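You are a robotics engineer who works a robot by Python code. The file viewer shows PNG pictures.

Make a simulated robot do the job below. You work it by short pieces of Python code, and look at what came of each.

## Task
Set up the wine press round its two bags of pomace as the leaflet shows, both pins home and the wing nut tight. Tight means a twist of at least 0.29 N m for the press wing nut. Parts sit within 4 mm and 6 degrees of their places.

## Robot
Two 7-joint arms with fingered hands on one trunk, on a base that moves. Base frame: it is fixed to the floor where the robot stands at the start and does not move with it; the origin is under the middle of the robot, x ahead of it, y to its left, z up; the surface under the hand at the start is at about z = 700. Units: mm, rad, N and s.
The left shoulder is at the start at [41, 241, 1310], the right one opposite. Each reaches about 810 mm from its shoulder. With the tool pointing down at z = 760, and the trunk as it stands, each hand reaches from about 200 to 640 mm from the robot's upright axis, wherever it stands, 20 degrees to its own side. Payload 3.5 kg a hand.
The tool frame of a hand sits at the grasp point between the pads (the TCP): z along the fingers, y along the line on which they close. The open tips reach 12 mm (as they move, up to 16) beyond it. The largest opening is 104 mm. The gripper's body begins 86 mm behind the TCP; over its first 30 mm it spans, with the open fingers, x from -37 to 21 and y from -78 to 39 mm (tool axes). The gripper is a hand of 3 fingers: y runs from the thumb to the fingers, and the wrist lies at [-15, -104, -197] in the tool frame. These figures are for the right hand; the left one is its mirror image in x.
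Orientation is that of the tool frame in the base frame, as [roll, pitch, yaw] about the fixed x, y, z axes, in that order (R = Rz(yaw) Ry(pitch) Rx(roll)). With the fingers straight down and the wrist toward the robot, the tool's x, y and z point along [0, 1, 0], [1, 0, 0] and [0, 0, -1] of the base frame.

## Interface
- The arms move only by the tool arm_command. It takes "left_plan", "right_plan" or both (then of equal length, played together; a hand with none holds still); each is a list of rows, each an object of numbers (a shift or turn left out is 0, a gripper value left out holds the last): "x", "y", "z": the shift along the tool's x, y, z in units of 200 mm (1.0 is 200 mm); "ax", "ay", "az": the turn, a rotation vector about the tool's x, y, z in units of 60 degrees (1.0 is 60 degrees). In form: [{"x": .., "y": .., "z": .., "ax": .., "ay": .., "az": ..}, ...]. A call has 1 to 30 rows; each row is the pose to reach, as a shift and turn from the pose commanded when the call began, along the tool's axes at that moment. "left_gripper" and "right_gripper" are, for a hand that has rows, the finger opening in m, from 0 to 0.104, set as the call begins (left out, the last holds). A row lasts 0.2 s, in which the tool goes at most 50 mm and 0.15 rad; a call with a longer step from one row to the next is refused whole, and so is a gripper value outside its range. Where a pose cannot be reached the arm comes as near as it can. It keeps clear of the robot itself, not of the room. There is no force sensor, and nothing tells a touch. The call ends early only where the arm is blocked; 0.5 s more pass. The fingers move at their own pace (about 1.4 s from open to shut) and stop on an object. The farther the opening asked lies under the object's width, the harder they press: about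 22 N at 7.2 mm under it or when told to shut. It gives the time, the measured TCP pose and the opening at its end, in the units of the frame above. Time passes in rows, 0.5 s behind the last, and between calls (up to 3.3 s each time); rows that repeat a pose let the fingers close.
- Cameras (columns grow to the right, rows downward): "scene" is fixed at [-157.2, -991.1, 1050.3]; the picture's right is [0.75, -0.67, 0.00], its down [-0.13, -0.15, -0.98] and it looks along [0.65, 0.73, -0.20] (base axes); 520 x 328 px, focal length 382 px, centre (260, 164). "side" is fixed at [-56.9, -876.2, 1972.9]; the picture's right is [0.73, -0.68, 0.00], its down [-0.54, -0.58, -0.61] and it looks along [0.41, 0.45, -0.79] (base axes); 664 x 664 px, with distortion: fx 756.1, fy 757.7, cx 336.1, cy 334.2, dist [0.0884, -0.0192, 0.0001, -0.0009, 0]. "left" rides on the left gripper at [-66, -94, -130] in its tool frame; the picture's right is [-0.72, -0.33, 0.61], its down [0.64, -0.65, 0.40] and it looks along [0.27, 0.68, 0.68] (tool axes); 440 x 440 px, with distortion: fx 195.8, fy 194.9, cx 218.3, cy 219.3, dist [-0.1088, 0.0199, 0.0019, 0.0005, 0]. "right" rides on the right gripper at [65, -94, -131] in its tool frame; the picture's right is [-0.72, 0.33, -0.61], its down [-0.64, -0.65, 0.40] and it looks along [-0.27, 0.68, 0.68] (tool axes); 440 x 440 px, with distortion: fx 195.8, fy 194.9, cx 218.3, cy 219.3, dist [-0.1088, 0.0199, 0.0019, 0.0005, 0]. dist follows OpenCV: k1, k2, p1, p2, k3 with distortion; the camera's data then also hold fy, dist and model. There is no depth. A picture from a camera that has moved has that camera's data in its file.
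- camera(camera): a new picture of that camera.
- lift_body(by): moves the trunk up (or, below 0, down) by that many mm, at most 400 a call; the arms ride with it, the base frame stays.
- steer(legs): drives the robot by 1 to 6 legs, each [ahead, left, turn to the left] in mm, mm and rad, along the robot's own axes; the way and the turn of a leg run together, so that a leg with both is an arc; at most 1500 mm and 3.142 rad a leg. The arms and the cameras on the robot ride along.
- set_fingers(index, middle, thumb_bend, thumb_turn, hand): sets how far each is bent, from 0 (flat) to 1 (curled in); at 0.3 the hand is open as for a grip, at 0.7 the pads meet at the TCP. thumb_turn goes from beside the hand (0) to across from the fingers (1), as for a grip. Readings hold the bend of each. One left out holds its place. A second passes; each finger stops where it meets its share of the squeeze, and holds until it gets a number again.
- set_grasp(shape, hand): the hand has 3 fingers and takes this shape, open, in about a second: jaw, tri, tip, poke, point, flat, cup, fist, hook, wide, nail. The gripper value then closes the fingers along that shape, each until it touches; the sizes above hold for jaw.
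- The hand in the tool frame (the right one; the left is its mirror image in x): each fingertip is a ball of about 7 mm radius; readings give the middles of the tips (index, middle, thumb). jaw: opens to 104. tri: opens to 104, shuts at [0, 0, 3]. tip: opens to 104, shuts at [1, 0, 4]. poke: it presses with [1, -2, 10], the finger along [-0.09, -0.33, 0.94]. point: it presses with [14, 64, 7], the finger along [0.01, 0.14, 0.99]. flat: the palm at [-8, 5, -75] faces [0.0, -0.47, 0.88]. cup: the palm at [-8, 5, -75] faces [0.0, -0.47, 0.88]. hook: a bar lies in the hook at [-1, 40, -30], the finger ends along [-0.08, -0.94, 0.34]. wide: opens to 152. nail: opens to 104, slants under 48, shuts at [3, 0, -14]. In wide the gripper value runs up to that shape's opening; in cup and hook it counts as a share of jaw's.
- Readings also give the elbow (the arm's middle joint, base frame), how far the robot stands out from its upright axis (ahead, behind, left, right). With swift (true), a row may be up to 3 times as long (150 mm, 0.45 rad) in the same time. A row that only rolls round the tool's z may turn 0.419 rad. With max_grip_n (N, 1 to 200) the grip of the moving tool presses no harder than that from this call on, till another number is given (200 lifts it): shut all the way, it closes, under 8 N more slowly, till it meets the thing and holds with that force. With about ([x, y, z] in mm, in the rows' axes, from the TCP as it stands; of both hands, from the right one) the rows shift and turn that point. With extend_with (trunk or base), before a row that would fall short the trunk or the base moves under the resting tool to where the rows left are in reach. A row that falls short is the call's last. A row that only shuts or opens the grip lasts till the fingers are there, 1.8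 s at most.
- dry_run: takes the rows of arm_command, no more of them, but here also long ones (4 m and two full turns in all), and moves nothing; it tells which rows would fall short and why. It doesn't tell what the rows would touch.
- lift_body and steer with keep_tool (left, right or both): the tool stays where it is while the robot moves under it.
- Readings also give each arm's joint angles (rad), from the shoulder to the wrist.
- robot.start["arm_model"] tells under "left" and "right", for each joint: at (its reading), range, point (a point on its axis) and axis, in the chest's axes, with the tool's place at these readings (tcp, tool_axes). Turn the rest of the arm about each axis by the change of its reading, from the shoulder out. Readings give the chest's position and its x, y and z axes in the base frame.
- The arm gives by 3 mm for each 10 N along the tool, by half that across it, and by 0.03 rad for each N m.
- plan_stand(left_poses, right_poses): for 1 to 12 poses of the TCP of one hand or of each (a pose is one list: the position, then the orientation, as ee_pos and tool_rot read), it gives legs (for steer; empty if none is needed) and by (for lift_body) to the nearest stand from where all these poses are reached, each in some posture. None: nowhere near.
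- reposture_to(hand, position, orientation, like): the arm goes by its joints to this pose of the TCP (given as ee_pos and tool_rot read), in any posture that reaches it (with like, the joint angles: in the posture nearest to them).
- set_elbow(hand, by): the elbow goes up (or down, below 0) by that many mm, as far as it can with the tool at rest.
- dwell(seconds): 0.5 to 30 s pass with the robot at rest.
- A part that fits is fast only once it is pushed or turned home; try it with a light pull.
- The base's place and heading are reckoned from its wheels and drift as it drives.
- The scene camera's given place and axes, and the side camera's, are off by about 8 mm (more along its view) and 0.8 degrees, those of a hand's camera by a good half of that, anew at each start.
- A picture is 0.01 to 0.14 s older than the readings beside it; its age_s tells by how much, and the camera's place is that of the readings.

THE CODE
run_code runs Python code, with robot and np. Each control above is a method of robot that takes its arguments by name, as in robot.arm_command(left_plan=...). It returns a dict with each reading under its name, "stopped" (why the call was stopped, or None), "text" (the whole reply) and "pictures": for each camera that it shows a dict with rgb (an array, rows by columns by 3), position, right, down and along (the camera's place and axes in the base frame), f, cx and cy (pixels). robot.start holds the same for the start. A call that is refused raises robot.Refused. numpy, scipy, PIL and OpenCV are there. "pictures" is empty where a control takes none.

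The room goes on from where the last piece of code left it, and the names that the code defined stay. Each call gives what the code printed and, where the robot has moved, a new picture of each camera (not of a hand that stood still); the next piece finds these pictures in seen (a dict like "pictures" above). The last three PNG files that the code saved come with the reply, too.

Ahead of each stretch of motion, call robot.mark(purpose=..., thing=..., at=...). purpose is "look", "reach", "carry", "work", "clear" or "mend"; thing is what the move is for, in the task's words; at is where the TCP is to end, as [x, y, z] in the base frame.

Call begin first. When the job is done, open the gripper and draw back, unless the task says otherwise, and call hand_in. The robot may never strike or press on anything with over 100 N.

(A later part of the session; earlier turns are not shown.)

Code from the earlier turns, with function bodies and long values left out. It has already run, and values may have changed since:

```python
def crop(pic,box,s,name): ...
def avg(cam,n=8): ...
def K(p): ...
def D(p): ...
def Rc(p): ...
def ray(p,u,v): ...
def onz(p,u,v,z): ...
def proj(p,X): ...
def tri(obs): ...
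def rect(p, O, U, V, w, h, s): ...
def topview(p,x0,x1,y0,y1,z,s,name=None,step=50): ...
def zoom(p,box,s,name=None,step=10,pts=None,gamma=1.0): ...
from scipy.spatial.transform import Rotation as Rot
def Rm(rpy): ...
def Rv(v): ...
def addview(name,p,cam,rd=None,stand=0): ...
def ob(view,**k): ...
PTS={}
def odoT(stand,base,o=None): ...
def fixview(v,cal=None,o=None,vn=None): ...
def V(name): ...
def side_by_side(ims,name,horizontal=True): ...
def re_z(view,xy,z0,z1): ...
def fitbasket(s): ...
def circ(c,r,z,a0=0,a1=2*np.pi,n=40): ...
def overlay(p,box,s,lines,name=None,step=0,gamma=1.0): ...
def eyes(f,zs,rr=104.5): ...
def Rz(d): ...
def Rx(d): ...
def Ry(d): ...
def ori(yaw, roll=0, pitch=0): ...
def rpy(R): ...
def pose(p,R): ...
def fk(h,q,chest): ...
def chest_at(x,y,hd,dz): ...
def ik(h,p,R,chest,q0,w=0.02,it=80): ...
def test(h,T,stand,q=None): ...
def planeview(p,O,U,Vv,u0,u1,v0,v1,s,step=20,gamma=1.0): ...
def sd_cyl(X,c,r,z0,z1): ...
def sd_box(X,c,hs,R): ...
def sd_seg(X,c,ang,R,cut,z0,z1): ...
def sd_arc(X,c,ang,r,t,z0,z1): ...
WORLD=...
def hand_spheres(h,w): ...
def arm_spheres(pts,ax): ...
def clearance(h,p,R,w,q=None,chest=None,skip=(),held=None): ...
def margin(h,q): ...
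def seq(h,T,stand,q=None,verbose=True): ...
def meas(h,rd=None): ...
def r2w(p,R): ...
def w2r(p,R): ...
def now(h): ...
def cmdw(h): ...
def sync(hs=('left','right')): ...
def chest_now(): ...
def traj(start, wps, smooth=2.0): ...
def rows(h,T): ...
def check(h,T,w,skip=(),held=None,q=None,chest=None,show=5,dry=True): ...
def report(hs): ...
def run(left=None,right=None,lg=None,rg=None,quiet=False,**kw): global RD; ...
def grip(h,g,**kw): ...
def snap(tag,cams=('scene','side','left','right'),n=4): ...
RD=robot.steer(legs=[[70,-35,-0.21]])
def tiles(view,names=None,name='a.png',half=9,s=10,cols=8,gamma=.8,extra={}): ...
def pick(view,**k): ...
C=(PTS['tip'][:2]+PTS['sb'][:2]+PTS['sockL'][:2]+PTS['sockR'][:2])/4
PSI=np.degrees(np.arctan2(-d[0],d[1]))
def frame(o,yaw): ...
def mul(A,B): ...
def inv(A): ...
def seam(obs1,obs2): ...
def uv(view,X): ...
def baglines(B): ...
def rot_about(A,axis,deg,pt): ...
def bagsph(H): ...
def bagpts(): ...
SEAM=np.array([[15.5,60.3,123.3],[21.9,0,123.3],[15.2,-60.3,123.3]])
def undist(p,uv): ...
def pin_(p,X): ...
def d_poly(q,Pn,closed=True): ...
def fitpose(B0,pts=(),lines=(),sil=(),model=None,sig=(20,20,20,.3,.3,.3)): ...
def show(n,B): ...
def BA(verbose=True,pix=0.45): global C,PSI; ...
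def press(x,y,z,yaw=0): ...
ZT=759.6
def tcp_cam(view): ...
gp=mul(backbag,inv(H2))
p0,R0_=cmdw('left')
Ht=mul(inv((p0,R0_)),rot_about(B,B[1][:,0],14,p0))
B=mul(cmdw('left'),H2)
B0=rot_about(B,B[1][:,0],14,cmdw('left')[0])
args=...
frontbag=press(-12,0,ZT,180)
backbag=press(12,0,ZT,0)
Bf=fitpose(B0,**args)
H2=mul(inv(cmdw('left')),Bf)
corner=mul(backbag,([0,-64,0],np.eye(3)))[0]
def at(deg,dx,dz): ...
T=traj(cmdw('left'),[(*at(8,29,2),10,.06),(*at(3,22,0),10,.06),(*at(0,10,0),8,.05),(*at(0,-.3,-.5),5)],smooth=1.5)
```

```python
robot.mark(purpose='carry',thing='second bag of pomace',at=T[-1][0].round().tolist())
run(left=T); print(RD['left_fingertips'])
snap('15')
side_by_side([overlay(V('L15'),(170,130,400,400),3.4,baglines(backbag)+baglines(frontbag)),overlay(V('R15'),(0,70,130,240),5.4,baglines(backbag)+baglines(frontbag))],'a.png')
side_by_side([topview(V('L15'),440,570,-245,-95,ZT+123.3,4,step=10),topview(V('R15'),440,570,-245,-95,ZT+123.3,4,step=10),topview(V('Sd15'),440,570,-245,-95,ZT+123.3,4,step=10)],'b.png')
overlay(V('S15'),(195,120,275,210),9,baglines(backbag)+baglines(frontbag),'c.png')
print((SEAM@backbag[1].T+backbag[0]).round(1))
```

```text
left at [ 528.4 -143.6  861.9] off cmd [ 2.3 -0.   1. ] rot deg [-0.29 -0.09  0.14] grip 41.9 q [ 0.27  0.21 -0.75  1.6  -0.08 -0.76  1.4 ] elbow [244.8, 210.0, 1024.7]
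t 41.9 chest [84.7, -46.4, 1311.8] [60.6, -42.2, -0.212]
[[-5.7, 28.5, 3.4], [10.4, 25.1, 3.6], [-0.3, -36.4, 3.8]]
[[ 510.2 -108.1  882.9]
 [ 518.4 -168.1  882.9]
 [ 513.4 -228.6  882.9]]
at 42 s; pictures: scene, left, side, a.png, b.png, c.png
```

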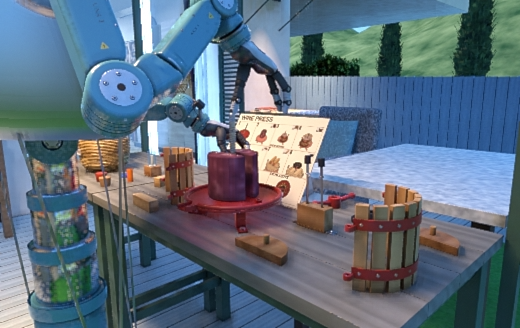

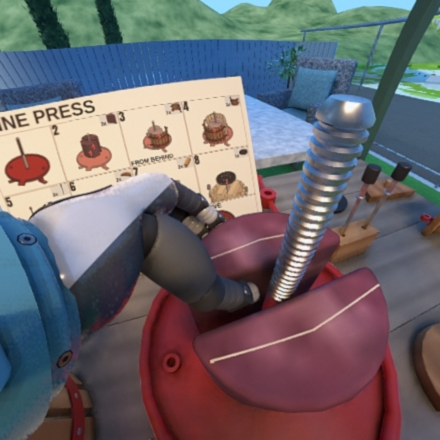

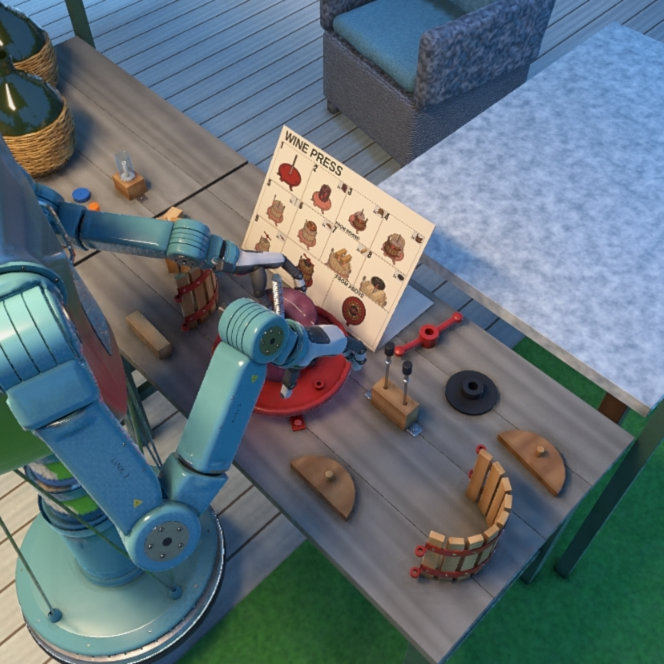

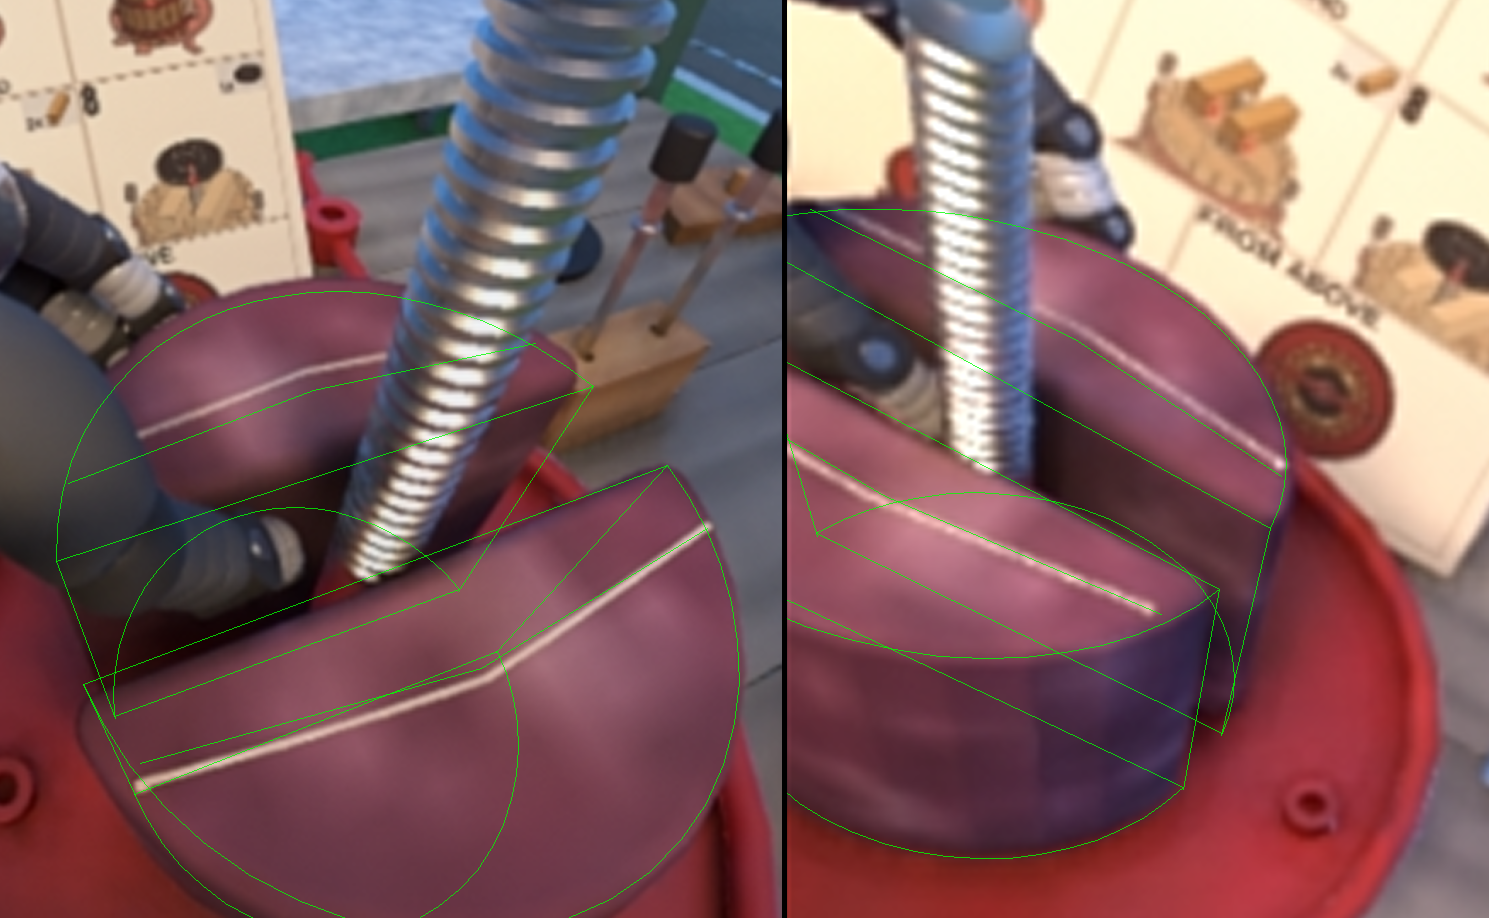

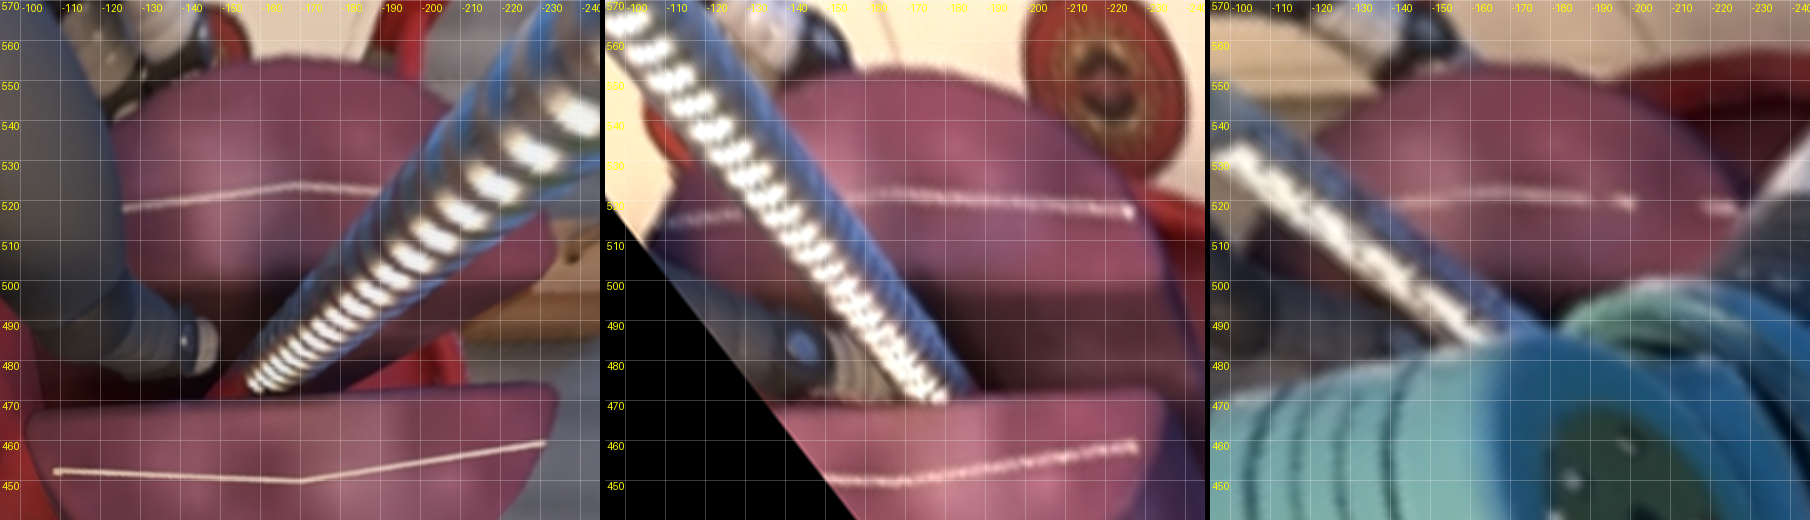

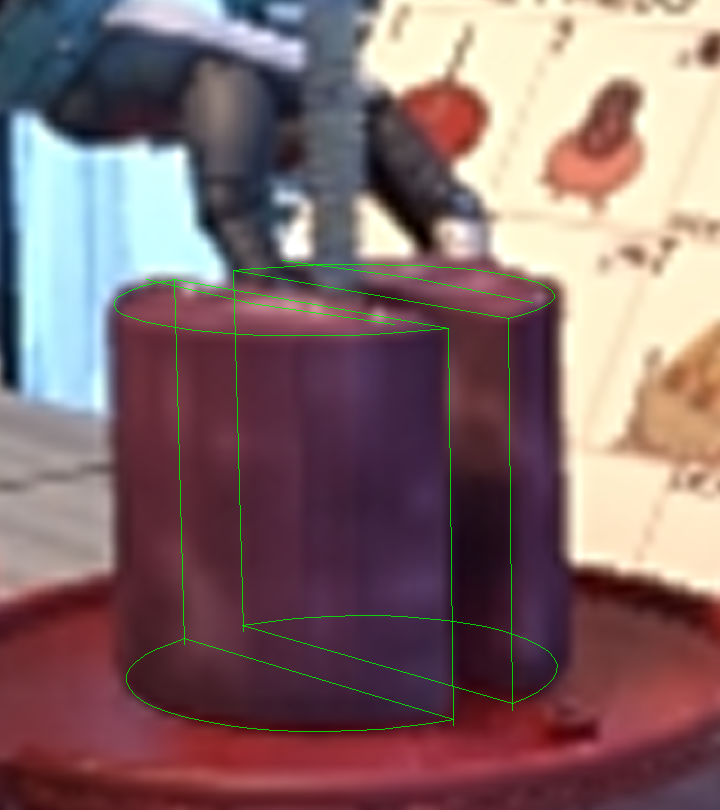

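```python
p0,R0_=cmdw('left')
run(left=traj((p0,R0_),[(p0+[-3.8,-.6,-.3],R0_,3)],smooth=1))
snap('16',['left','right','side'])
side_by_side([topview(V('L16'),440,570,-245,-95,ZT+123.3,4,step=10),topview(V('R16'),440,570,-245,-95,ZT+123.3,4,step=10),topview(V('Sd16'),440,570,-245,-95,ZT+123.3,4,step=10)],'b.png')
side_by_side([topview(V('Sd11'),380,550,30,240,860,4,step=10),topview(V('L0'),380,550,30,240,860,4,step=10)],'a.png')
```

```text
left at [ 524.8 -144.4  863.7] off cmd [ 2.5 -0.3  3.1] rot deg [-0.17 -0.31  0.21] grip 41.9 q [ 0.26  0.21 -0.75  1.61 -0.09 -0.77  1.4 ] elbow [243.1, 207.4, 1021.9]
t 42.8 chest [84.7, -46.2, 1311.8] [60.6, -42.2, -0.212]
at 43 s; pictures: scene, left, side, b.png, a.png
```

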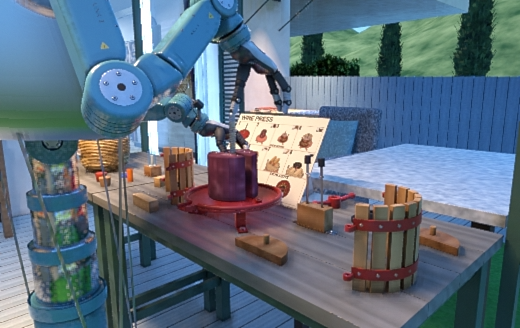

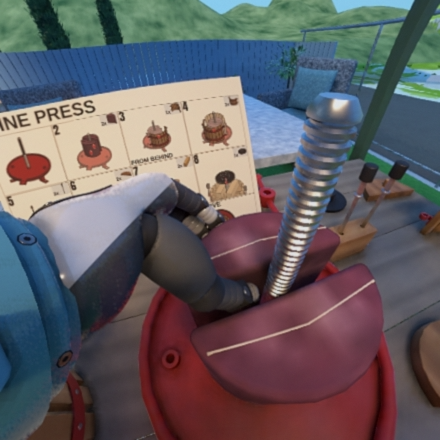

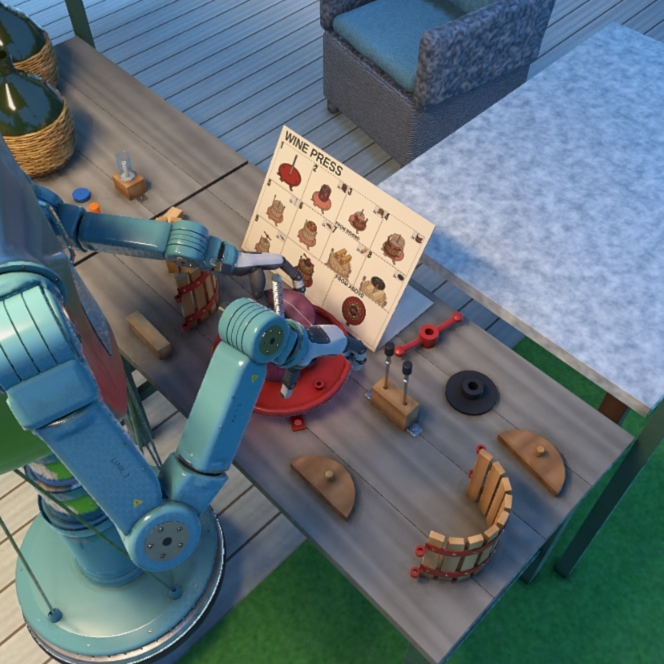

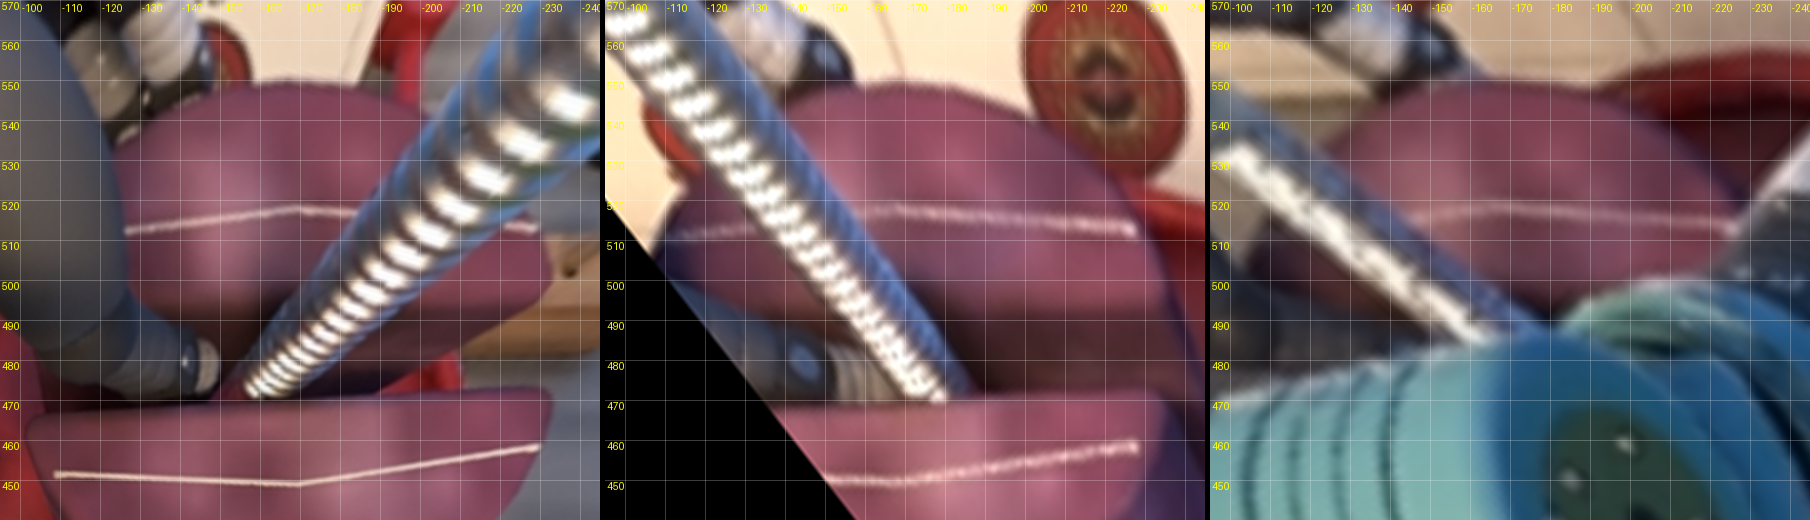

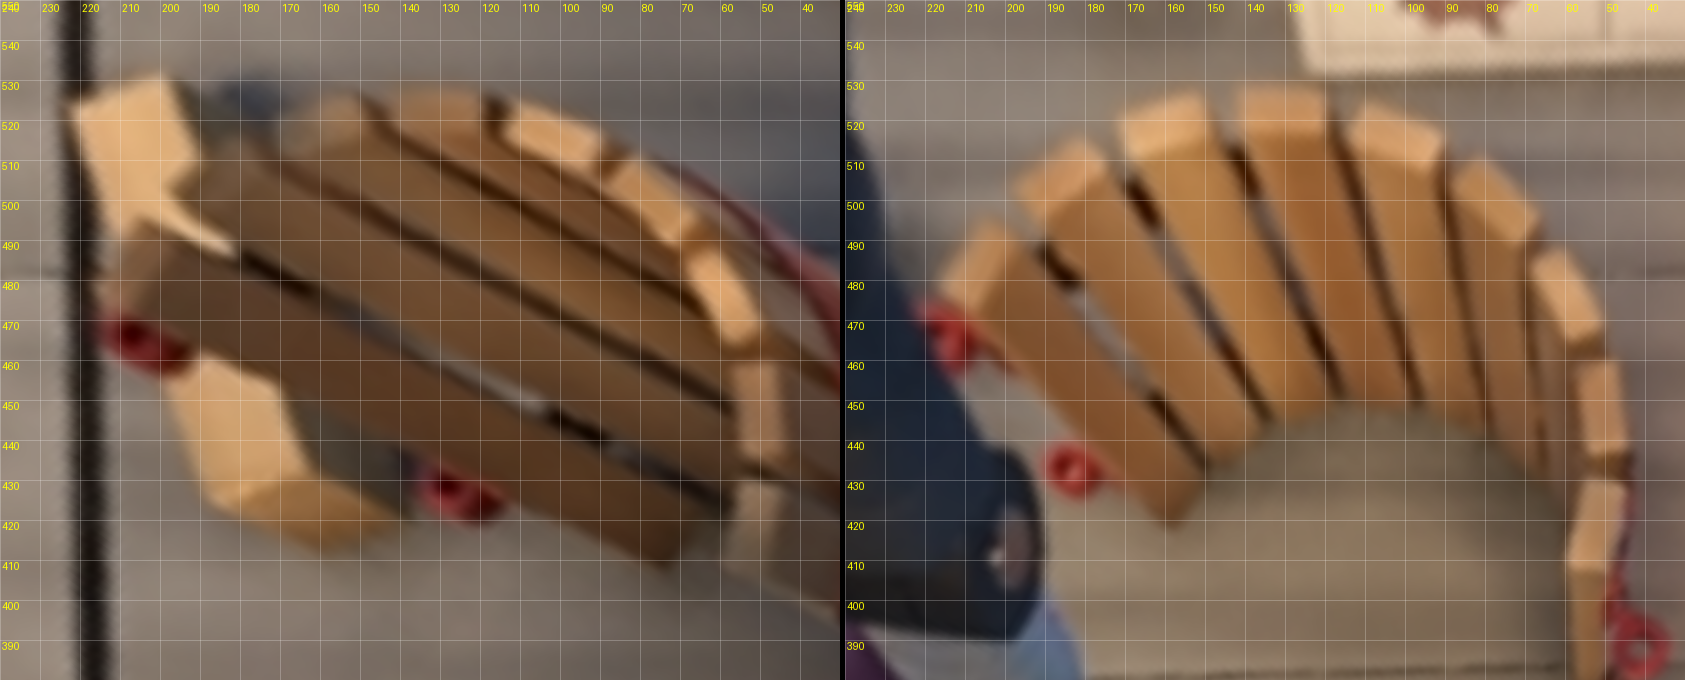

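```python
sL=np.array([[484.5,206.7],[506,185.8],[518.8,160.5],[523,130.3],[516.2,102.2],[500.6,77.4],[476.5,59.4],[448.5,50.6],[418.9,52.1]])
fL=fitbasket(sL)
basL=frame((fL[0],fL[1],700.3),np.degrees(fL[3]))
WORLD['bagB']=lambda X:sd_seg(X,C,PSI,68,12,ZT,ZT+123)
GB=(np.array([84.5,-1.5,148]),ori(0,0,10))
g=mul(basL,GB); pre=(g[0]+[0,0,42],g[1]); print(g[0])
p0,R0_=cmdw('left')
T=traj((p0,R0_),[(p0-R0_[:,2]*55,R0_,22),([525,-10,945],ori(-8,-18,4)),pre])
check('left',T,66,show=8,dry=True)
gp=mul(press(0,0,ZT,0),GB); print({k:round(v,1) for k,v in clearance('left',*gp,12).items() if v<50},{k:round(v,1) for k,v in clearance('left',*gp,30).items() if v<50})
seq('left',{'a':g,'b':(gp[0]+[20,60,140],gp[1]),'c':(gp[0]+[10,0,135],gp[1]),'d':gp},(60,-41,-12.2,0))
```

```text
[437.7 135.2  85.2] [-22.94 -19.93] 0.5
[514.949 100.9   848.3  ]
left 11 rows; ik err 0.0 margin 0.50 q [ 0.49  0.87 -0.88  1.97  0.57 -1.19  0.73] [('fingers-bagF', 0, 0), ('fingers-bagB', 2, 0), ('fingers-spindle', 9, 0), ('fingers-basL', 31, 10), ('hand-bagB', 41, 0), ('hand-bagF', 41, 0), ('hand-spindle', 51, 0), ('fingers-rim', 87, 0)]
dry: every row is in reach
left fingertips at the last pose, as now bent (base frame): [[539.0, 84.0, 881.0], [542.0, 102.0, 882.0], [482.0, 115.0, 893.0]]
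{('fingers', 'spindle'): 42.7, ('fingers', 'bagB'): 17.5, ('hand', 'spindle'): 36.8} {('fingers', 'spindle'): 41.4, ('fingers', 'bagB'): 18.9, ('hand', 'spindle'): 36.8}
a            err   0.0 sw 401 m 0.68 q [ 0.11  0.33 -0.21  1.82  0.3  -1.33  0.09] elbow [ 209.  265. 1025.] 163 basL
b            err   0.0 sw 469 m 0.15 q [ 0.95  0.01 -0.71  1.47  0.21 -1.86  0.92] elbow [ 385.  117. 1136.] 215 basL
c            err   0.0 sw 500 m 0.32 q [ 1.23  0.02 -1.16  1.28  0.6  -1.68  1.27] elbow [ 419.  104. 1203.] 210 spindle
d            err   0.0 sw 525 m 0.41 q [ 1.08  0.   -1.36  1.1   0.53 -1.38  1.36] elbow [ 395.  102. 1157.] 75 spindle
at 43 s; pictures: scene, side
```

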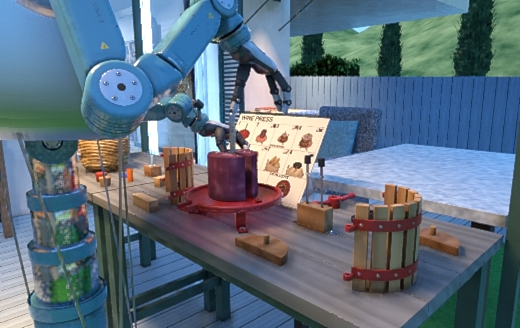

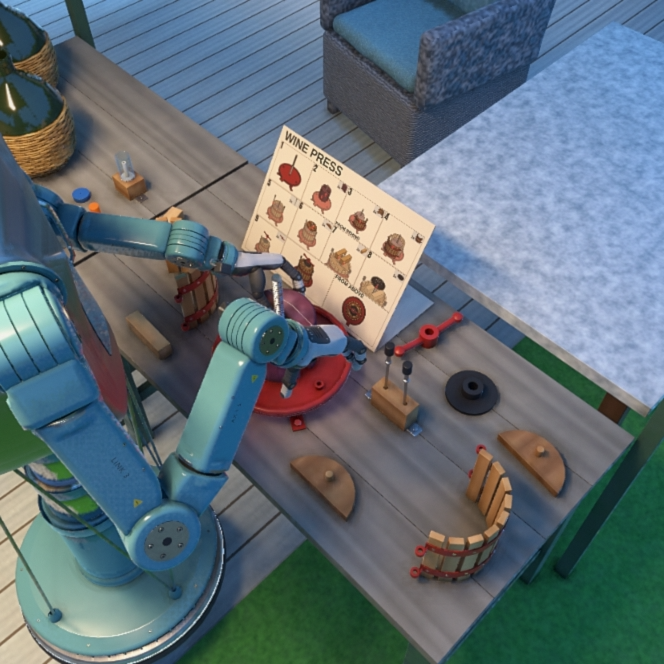

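```python
robot.mark(purpose='clear',thing='second bag of pomace',at=(p0-R0_[:,2]*55).round().tolist())
grip('left',64); assert not RD['stopped']; print(RD['left_fingertips'])
robot.mark(purpose='reach',thing='back basket half',at=g[0].round().tolist())
run(left=T)
snap('17')
def baslines(B,staves=True):
    L=[]
    if staves:
        for k in range(9):
            Q=Rz((k-4)*20); L.append(np.array([[80,-11,160],[90,-11,160],[90,11,160],[80,11,160],[80,-11,160]])@Q.T)
            if k in(0,4,8): L.append(np.array([[80,-11,160],[80,-11,0],[80,11,0],[80,11,160]])@Q.T)
    for sg,zs in((-1,(33.5,125.5)),(1,(42.5,134.5))):
        for z in zs: L.append(circ((0,sg*104),8.5,z,n=17))
    return [l@B[1].T+B[0] for l in L]
overlay(V('L17'),(150,120,440,440),3.2,baslines(basL),'a.png')
side_by_side([topview(V('R17'),440,570,-245,-95,ZT+123.3,4,step=10),topview(V('L17'),400,570,-245,-95,ZT+123.3,4,step=10),topview(V('Sd17'),440,570,-245,-95,ZT+123.3,4,step=10)],'b.png')
tiles('L17',name='c.png')
```

```text
left at [ 522.  -144.8  859.3] off cmd [-0.3 -0.7 -1.3] rot deg [ 0.05 -0.08 -0.03] grip 70.6 q [ 0.26  0.2  -0.76  1.6  -0.09 -0.77  1.4 ] elbow [242.6, 206.4, 1019.5]
t 44.3 chest [84.7, -46.2, 1311.8] [60.6, -42.2, -0.212]
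[[-6.2, 40.0, 4.4], [11.1, 39.5, 4.2], [-0.2, -42.5, 2.8]]
left at [516.  102.3 890.8] off cmd [1.  1.4 0.5] rot deg [-0.06 -0.28 -0.15] grip 66.4 q [ 0.46  0.86 -0.84  1.97  0.56 -1.19  0.71] elbow [300.1, 369.9, 1123.8]
t 47.2 chest [84.4, -46.4, 1312.5] [60.6, -42.2, -0.212]
at 47 s; pictures: scene, left, side, a.png, b.png, c.png
```

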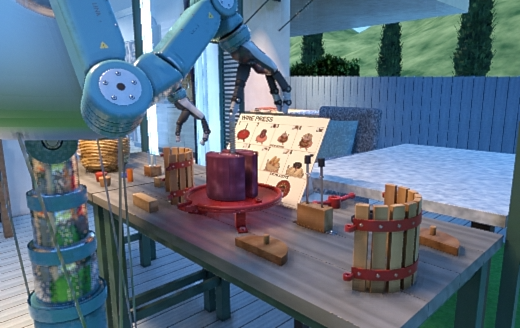

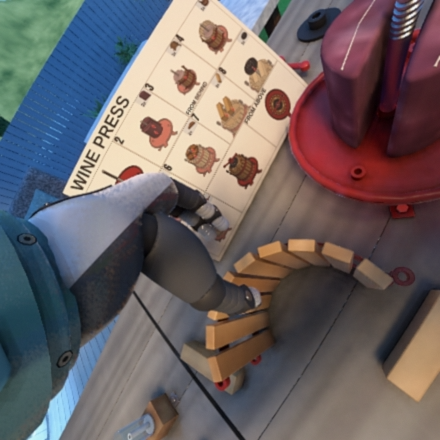

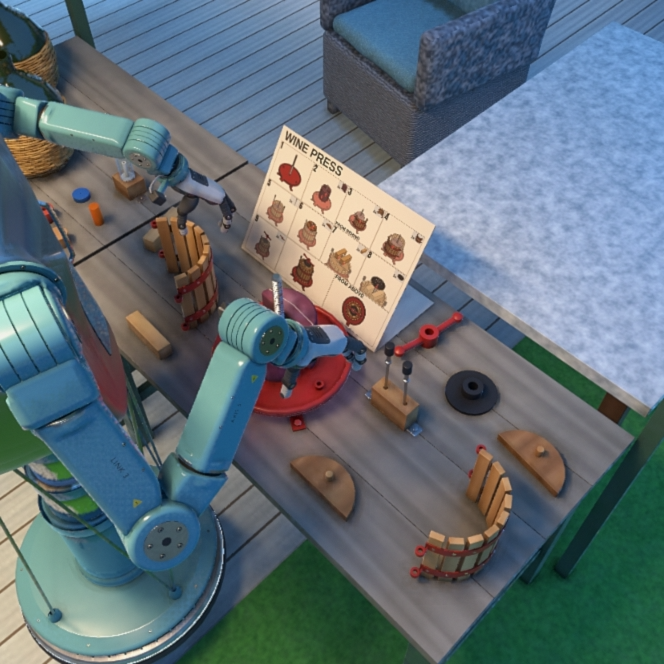

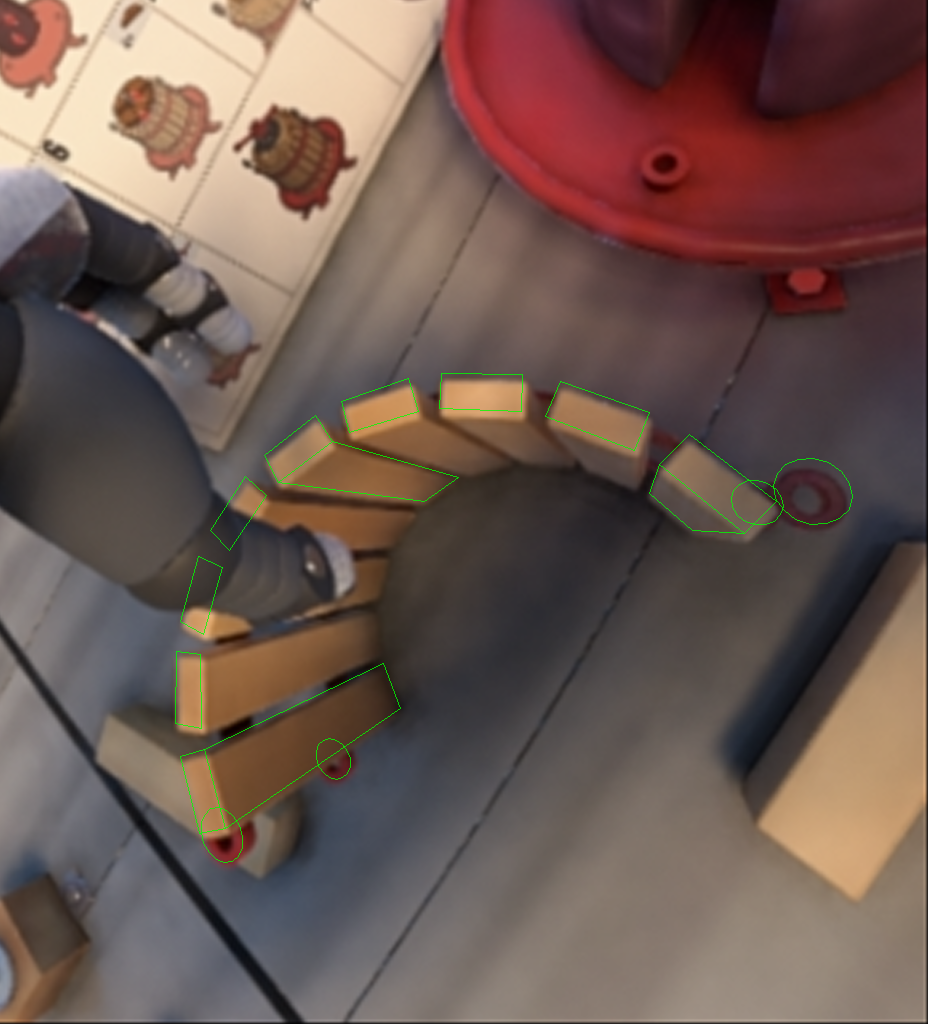

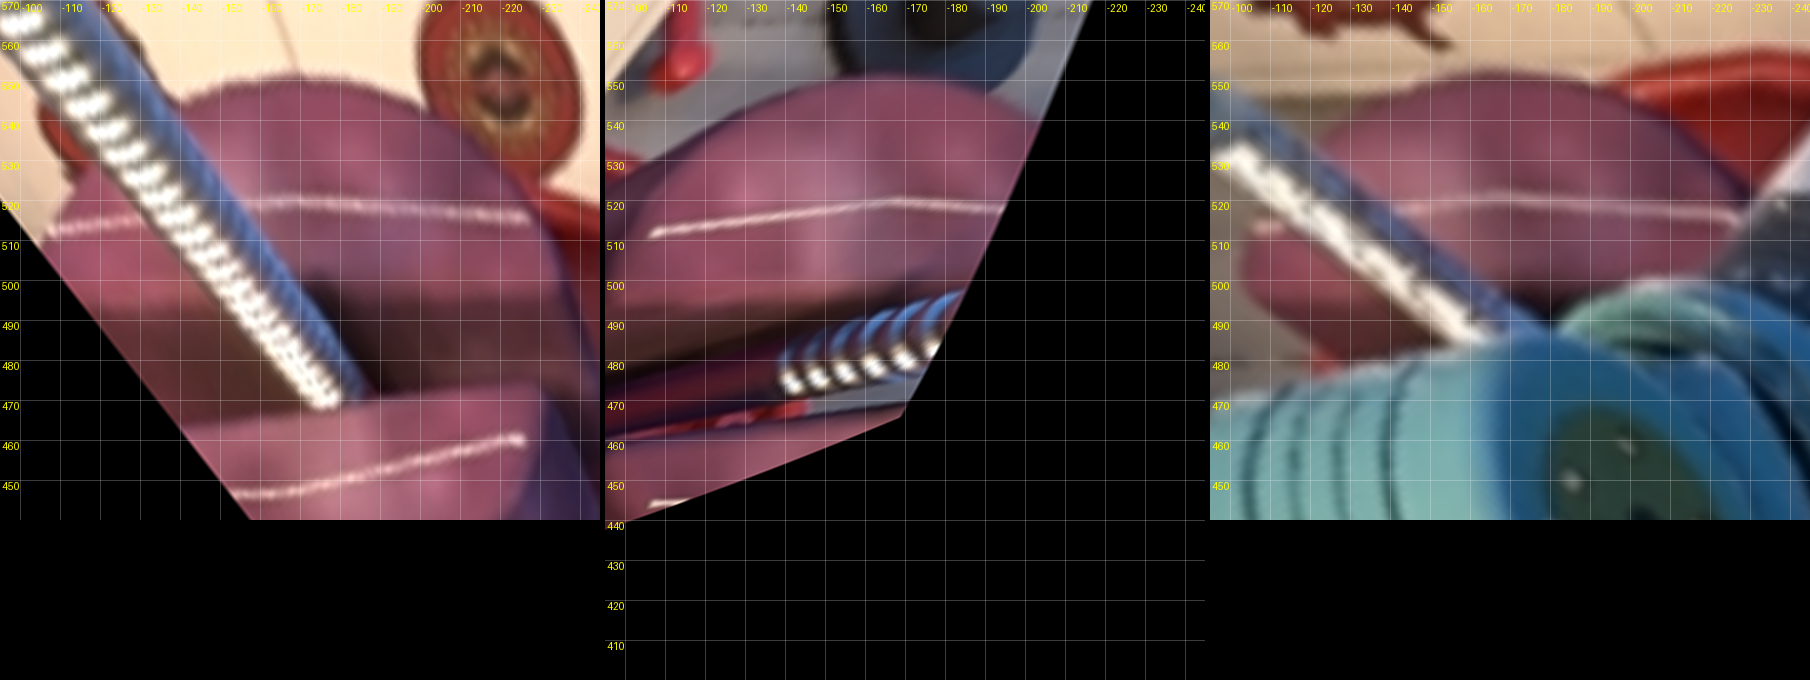

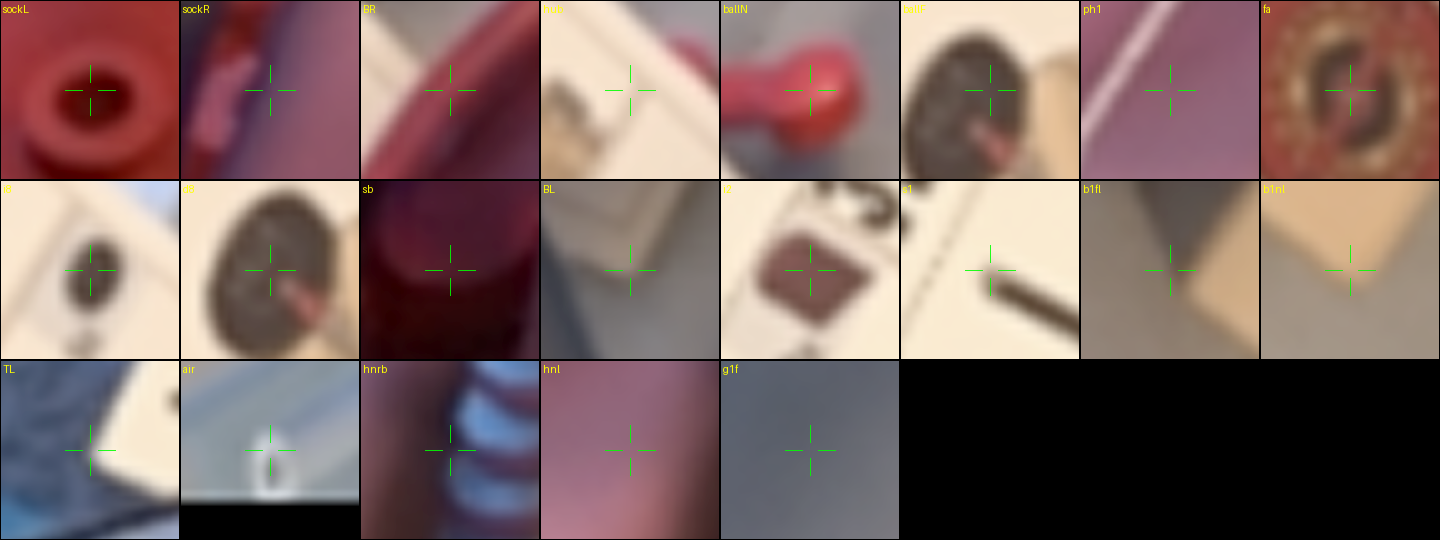

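```python
pick('L17',sockL=(95,100),ballN=(812,96),fa=(1355,96),i8=(94,276),d8=(273,276),i2=(812,278),s1=(985,277),b1fl=(1184,292),b1nl=(1354,294),TL=(88,460))
BA(False)
eL=np.array([444.3,-107.0]);eR=np.array([460.2,-227.0]); yaw=np.degrees(np.arctan2(eR[0]-eL[0],eL[1]-eR[1]))
o=(eL+eR)/2+15.35*np.array([np.cos(np.radians(yaw)),np.sin(np.radians(yaw))]); Fn=frame((*o,ZT),180+yaw); show('front now',Fn); show('front target',frontbag)
cc=mul(Fn,([-11,0,0],np.eye(3)))[0][:2]
WORLD['bagF']=lambda X:sd_seg(X,cc,180+yaw,67.5,11,ZT,ZT+123)
ang=np.radians(-38); cb=np.array([-11+74.5*np.cos(ang),74.5*np.sin(ang),62])
c0=mul(Fn,(cb,np.eye(3)))[0]; c1=mul(frontbag,(cb,np.eye(3)))[0]; print(c0,c1)
ch=chest_now(); out=[]
for w in(0,66):
  Hs,nf=hand_spheres('left',w)
  for tipi,nm in((15,'index'),(30,'middle')):
    for yw in range(-110,20,15):
      for rl in range(-45,46,15):
        for pt in(-40,-30,-20,-10,0):
            R=ori(yw,rl,pt); p=c0-R@Hs[tipi,:3]; X=Hs[:,:3]@R.T+p
            far=np.linalg.norm(Hs[:,:3]-Hs[tipi,:3],axis=1)>12
            d=(WORLD['bagF'](X)-Hs[:,3])[far].min()
            wr=p+R@np.array([15,-104,-197]); rad=np.hypot(wr[0]-60,wr[1]+42)
            if d>3.5 and rad>255: out.append((round(np.degrees(np.linalg.norm(Rot.from_matrix(R@cmdw('left')[1].T).as_rotvec()))),w,nm,yw,rl,pt,round(d,1),round(rad)))
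out.sort(); print(*out[:14],sep='\n')
```

```text
rms px 0.23 big: [('L1', 'b1fr', [-0.6, 1.7])]
C [ 484.8 -169. ] 1.69 tip z 992.4 sock z 769.4
front now [ 467.5 -165.   759.6] xyz deg [   0.     0.  -172.5]
front target [ 472.5 -169.5  759.6] xyz deg [   0.     0.  -178.3]
[ 414.149 -125.781  821.6  ] [ 423.469 -125.034  821.6  ]
(70, 66, 'middle', -65, 15, -40, np.float64(4.2), 274)
(78, 66, 'middle', -65, 30, -40, np.float64(6.3), 259)
(82, 66, 'middle', -80, 30, -30, np.float64(4.7), 298)
(88, 0, 'middle', -80, 30, -40, np.float64(3.7), 305)
(88, 66, 'middle', -80, 30, -40, np.float64(6.1), 321)
(89, 66, 'middle', -95, 30, -20, np.float64(3.6), 331)
(91, 0, 'middle', -80, 45, -30, np.float64(4.7), 259)
(91, 66, 'middle', -80, 45, -30, np.float64(7.5), 277)
(92, 66, 'middle', -95, 45, -10, np.float64(5.9), 271)
(94, 66, 'middle', -95, 30, -30, np.float64(4.6), 357)
(97, 0, 'middle', -95, 45, -20, np.float64(4.8), 283)
(97, 66, 'middle', -95, 45, -20, np.float64(7.0), 305)
(98, 0, 'middle', -80, 45, -40, np.float64(6.0), 287)
(98, 66, 'middle', -80, 45, -40, np.float64(8.7), 309)
at 47 s; pictures: none, as the robot has not moved
```

```python
print(RD['left_fingertips'])
R=ori(-80,28,-34); tipm=np.array(RD['left_fingertips'][1])
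offs=np.array([.5,.3,.3])
a0=c0-R@tipm-offs; a1=c1-R@tipm-offs; dr=(c1-c0)/np.linalg.norm(c1-c0)
p0,R0_=cmdw('left')
T=traj((p0,R0_),[([440,20,935],ori(-55,14,-12)),(a0-dr*24+[0,8,62],R),(a0-dr*9,R,24),(a1-dr*.5,R,4.5)])
check('left',T,66,show=8); print(a0,a1)
print({k:round(v,1) for k,v in clearance('left',a0,R,66).items() if v<50})
```

```text
[[-6.2, 40.0, 4.4], [11.1, 39.5, 4.2], [0.0, -40.5, 2.9]]
left 20 rows; ik err 0.0 margin 0.20 q [ 0.13  0.52 -0.96  1.51 -0.51  0.21  0.33] [('fingers-bagF', -7, 19), ('fingers-rim', -2, 16), ('hand-basL', 5, 19), ('fingers-tray', 12, 19), ('fingers-basL', 31, 0), ('arm-basL', 34, 19), ('hand-bagF', 43, 19), ('fingers-bagB', 58, 8)]
dry: every row is in reach
left fingertips at the last pose, as now bent (base frame): [[409.0, -129.0, 812.0], [423.0, -126.0, 821.0], [422.0, -58.0, 777.0]]
[406.505 -91.703 799.661] [415.825 -90.956 799.661]
{('fingers', 'tray'): 11.7, ('fingers', 'rim'): -1.7, ('fingers', 'bagF'): 0.3, ('hand', 'basL'): 12.2, ('hand', 'bagF'): 48.7}
at 47 s; pictures: scene, side
```

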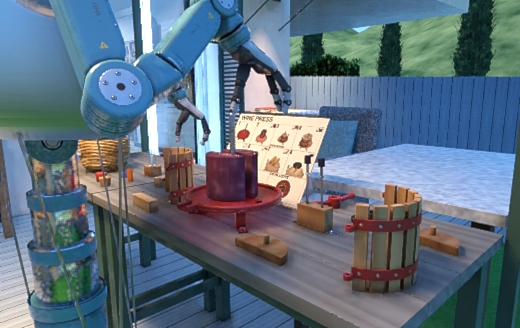

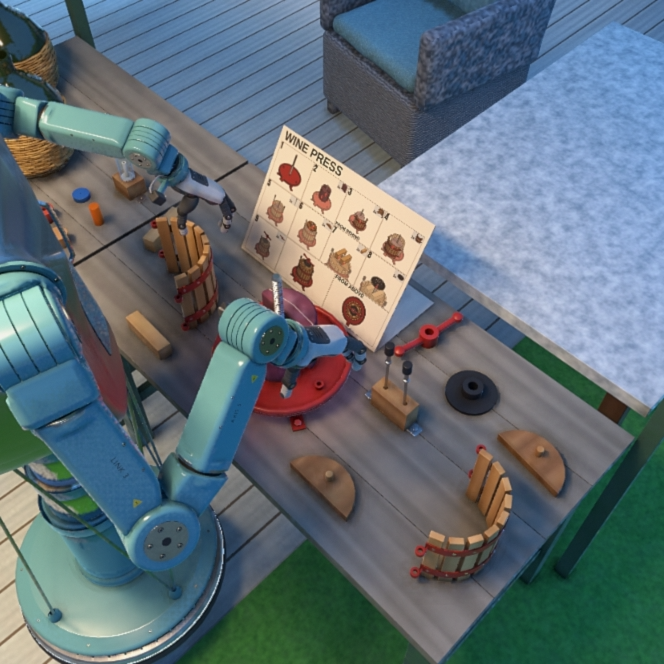

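```python
R=ori(-80,30,-28); up=np.array([0,0,15.])
a0=c0+up-R@tipm-offs; a1=c1+up-R@tipm-offs
T=traj((p0,R0_),[([440,20,940],ori(-55,14,-10)),(a0-dr*24+[0,4,62],R),(a0-dr*9,R,24),(a1-dr*.5,R,4.5)])
check('left',T,66,show=8,dry=False)
Hs,nf=hand_spheres('left',66); X=Hs[:,:3]@R.T+a0; print((WORLD['bagF'](X)-Hs[:,3])[15:45].round(1))
```

```text
left 20 rows; ik err 0.0 margin 0.18 q [ 0.19  0.59 -1.09  1.68 -0.46 -0.06  0.32] [('fingers-bagF', -7, 19), ('fingers-rim', 20, 19), ('fingers-basL', 31, 0), ('hand-basL', 33, 19), ('fingers-tray', 33, 17), ('hand-bagF', 43, 19), ('arm-basL', 60, 19), ('fingers-spindle', 60, 19)]
[12.7 14.9 17.1 19.3 21.5 21.5 25.  28.4 31.9 35.4 35.4 42.1 49.  56.  63.2  0.3  1.4  2.5  3.6  4.7  4.7  7.2  9.7 12.2 14.7 14.7 21.7 29.1 37.2 45.6]
at 47 s; pictures: none, as the robot has not moved
```

```python
robot.mark(purpose='mend',thing='front bag of pomace',at=a1.round().tolist())
run(left=T)
snap('18')
side_by_side([overlay(V('L18'),(120,40,400,320),3.2,baglines(backbag)+baglines(frontbag)),overlay(V('R18'),(0,70,130,240),5.4,baglines(backbag)+baglines(frontbag))],'a.png')
side_by_side([topview(V('L18'),400,570,-245,-95,ZT+123.3,5,step=10),topview(V('R18'),400,570,-245,-95,ZT+123.3,5,step=10)],'b.png')
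print((SEAM@frontbag[1].T+frontbag[0]).round(1))
```

```text
left at [411.5 -90.2 817.4] off cmd [-2.4 -0.8 -0.5] rot deg [-0.19 -0.35 -0.6 ] grip 65.8 q [ 0.18  0.59 -1.08  1.69 -0.46 -0.04  0.31] elbow [232.2, 317.7, 1051.0]
t 51.4 chest [83.9, -46.1, 1312.5] [60.6, -42.2, -0.212]
[[ 458.8 -230.2  882.9]
 [ 450.6 -170.1  882.9]
 [ 455.5 -109.7  882.9]]
at 52 s; pictures: scene, left, side, a.png, b.png
```

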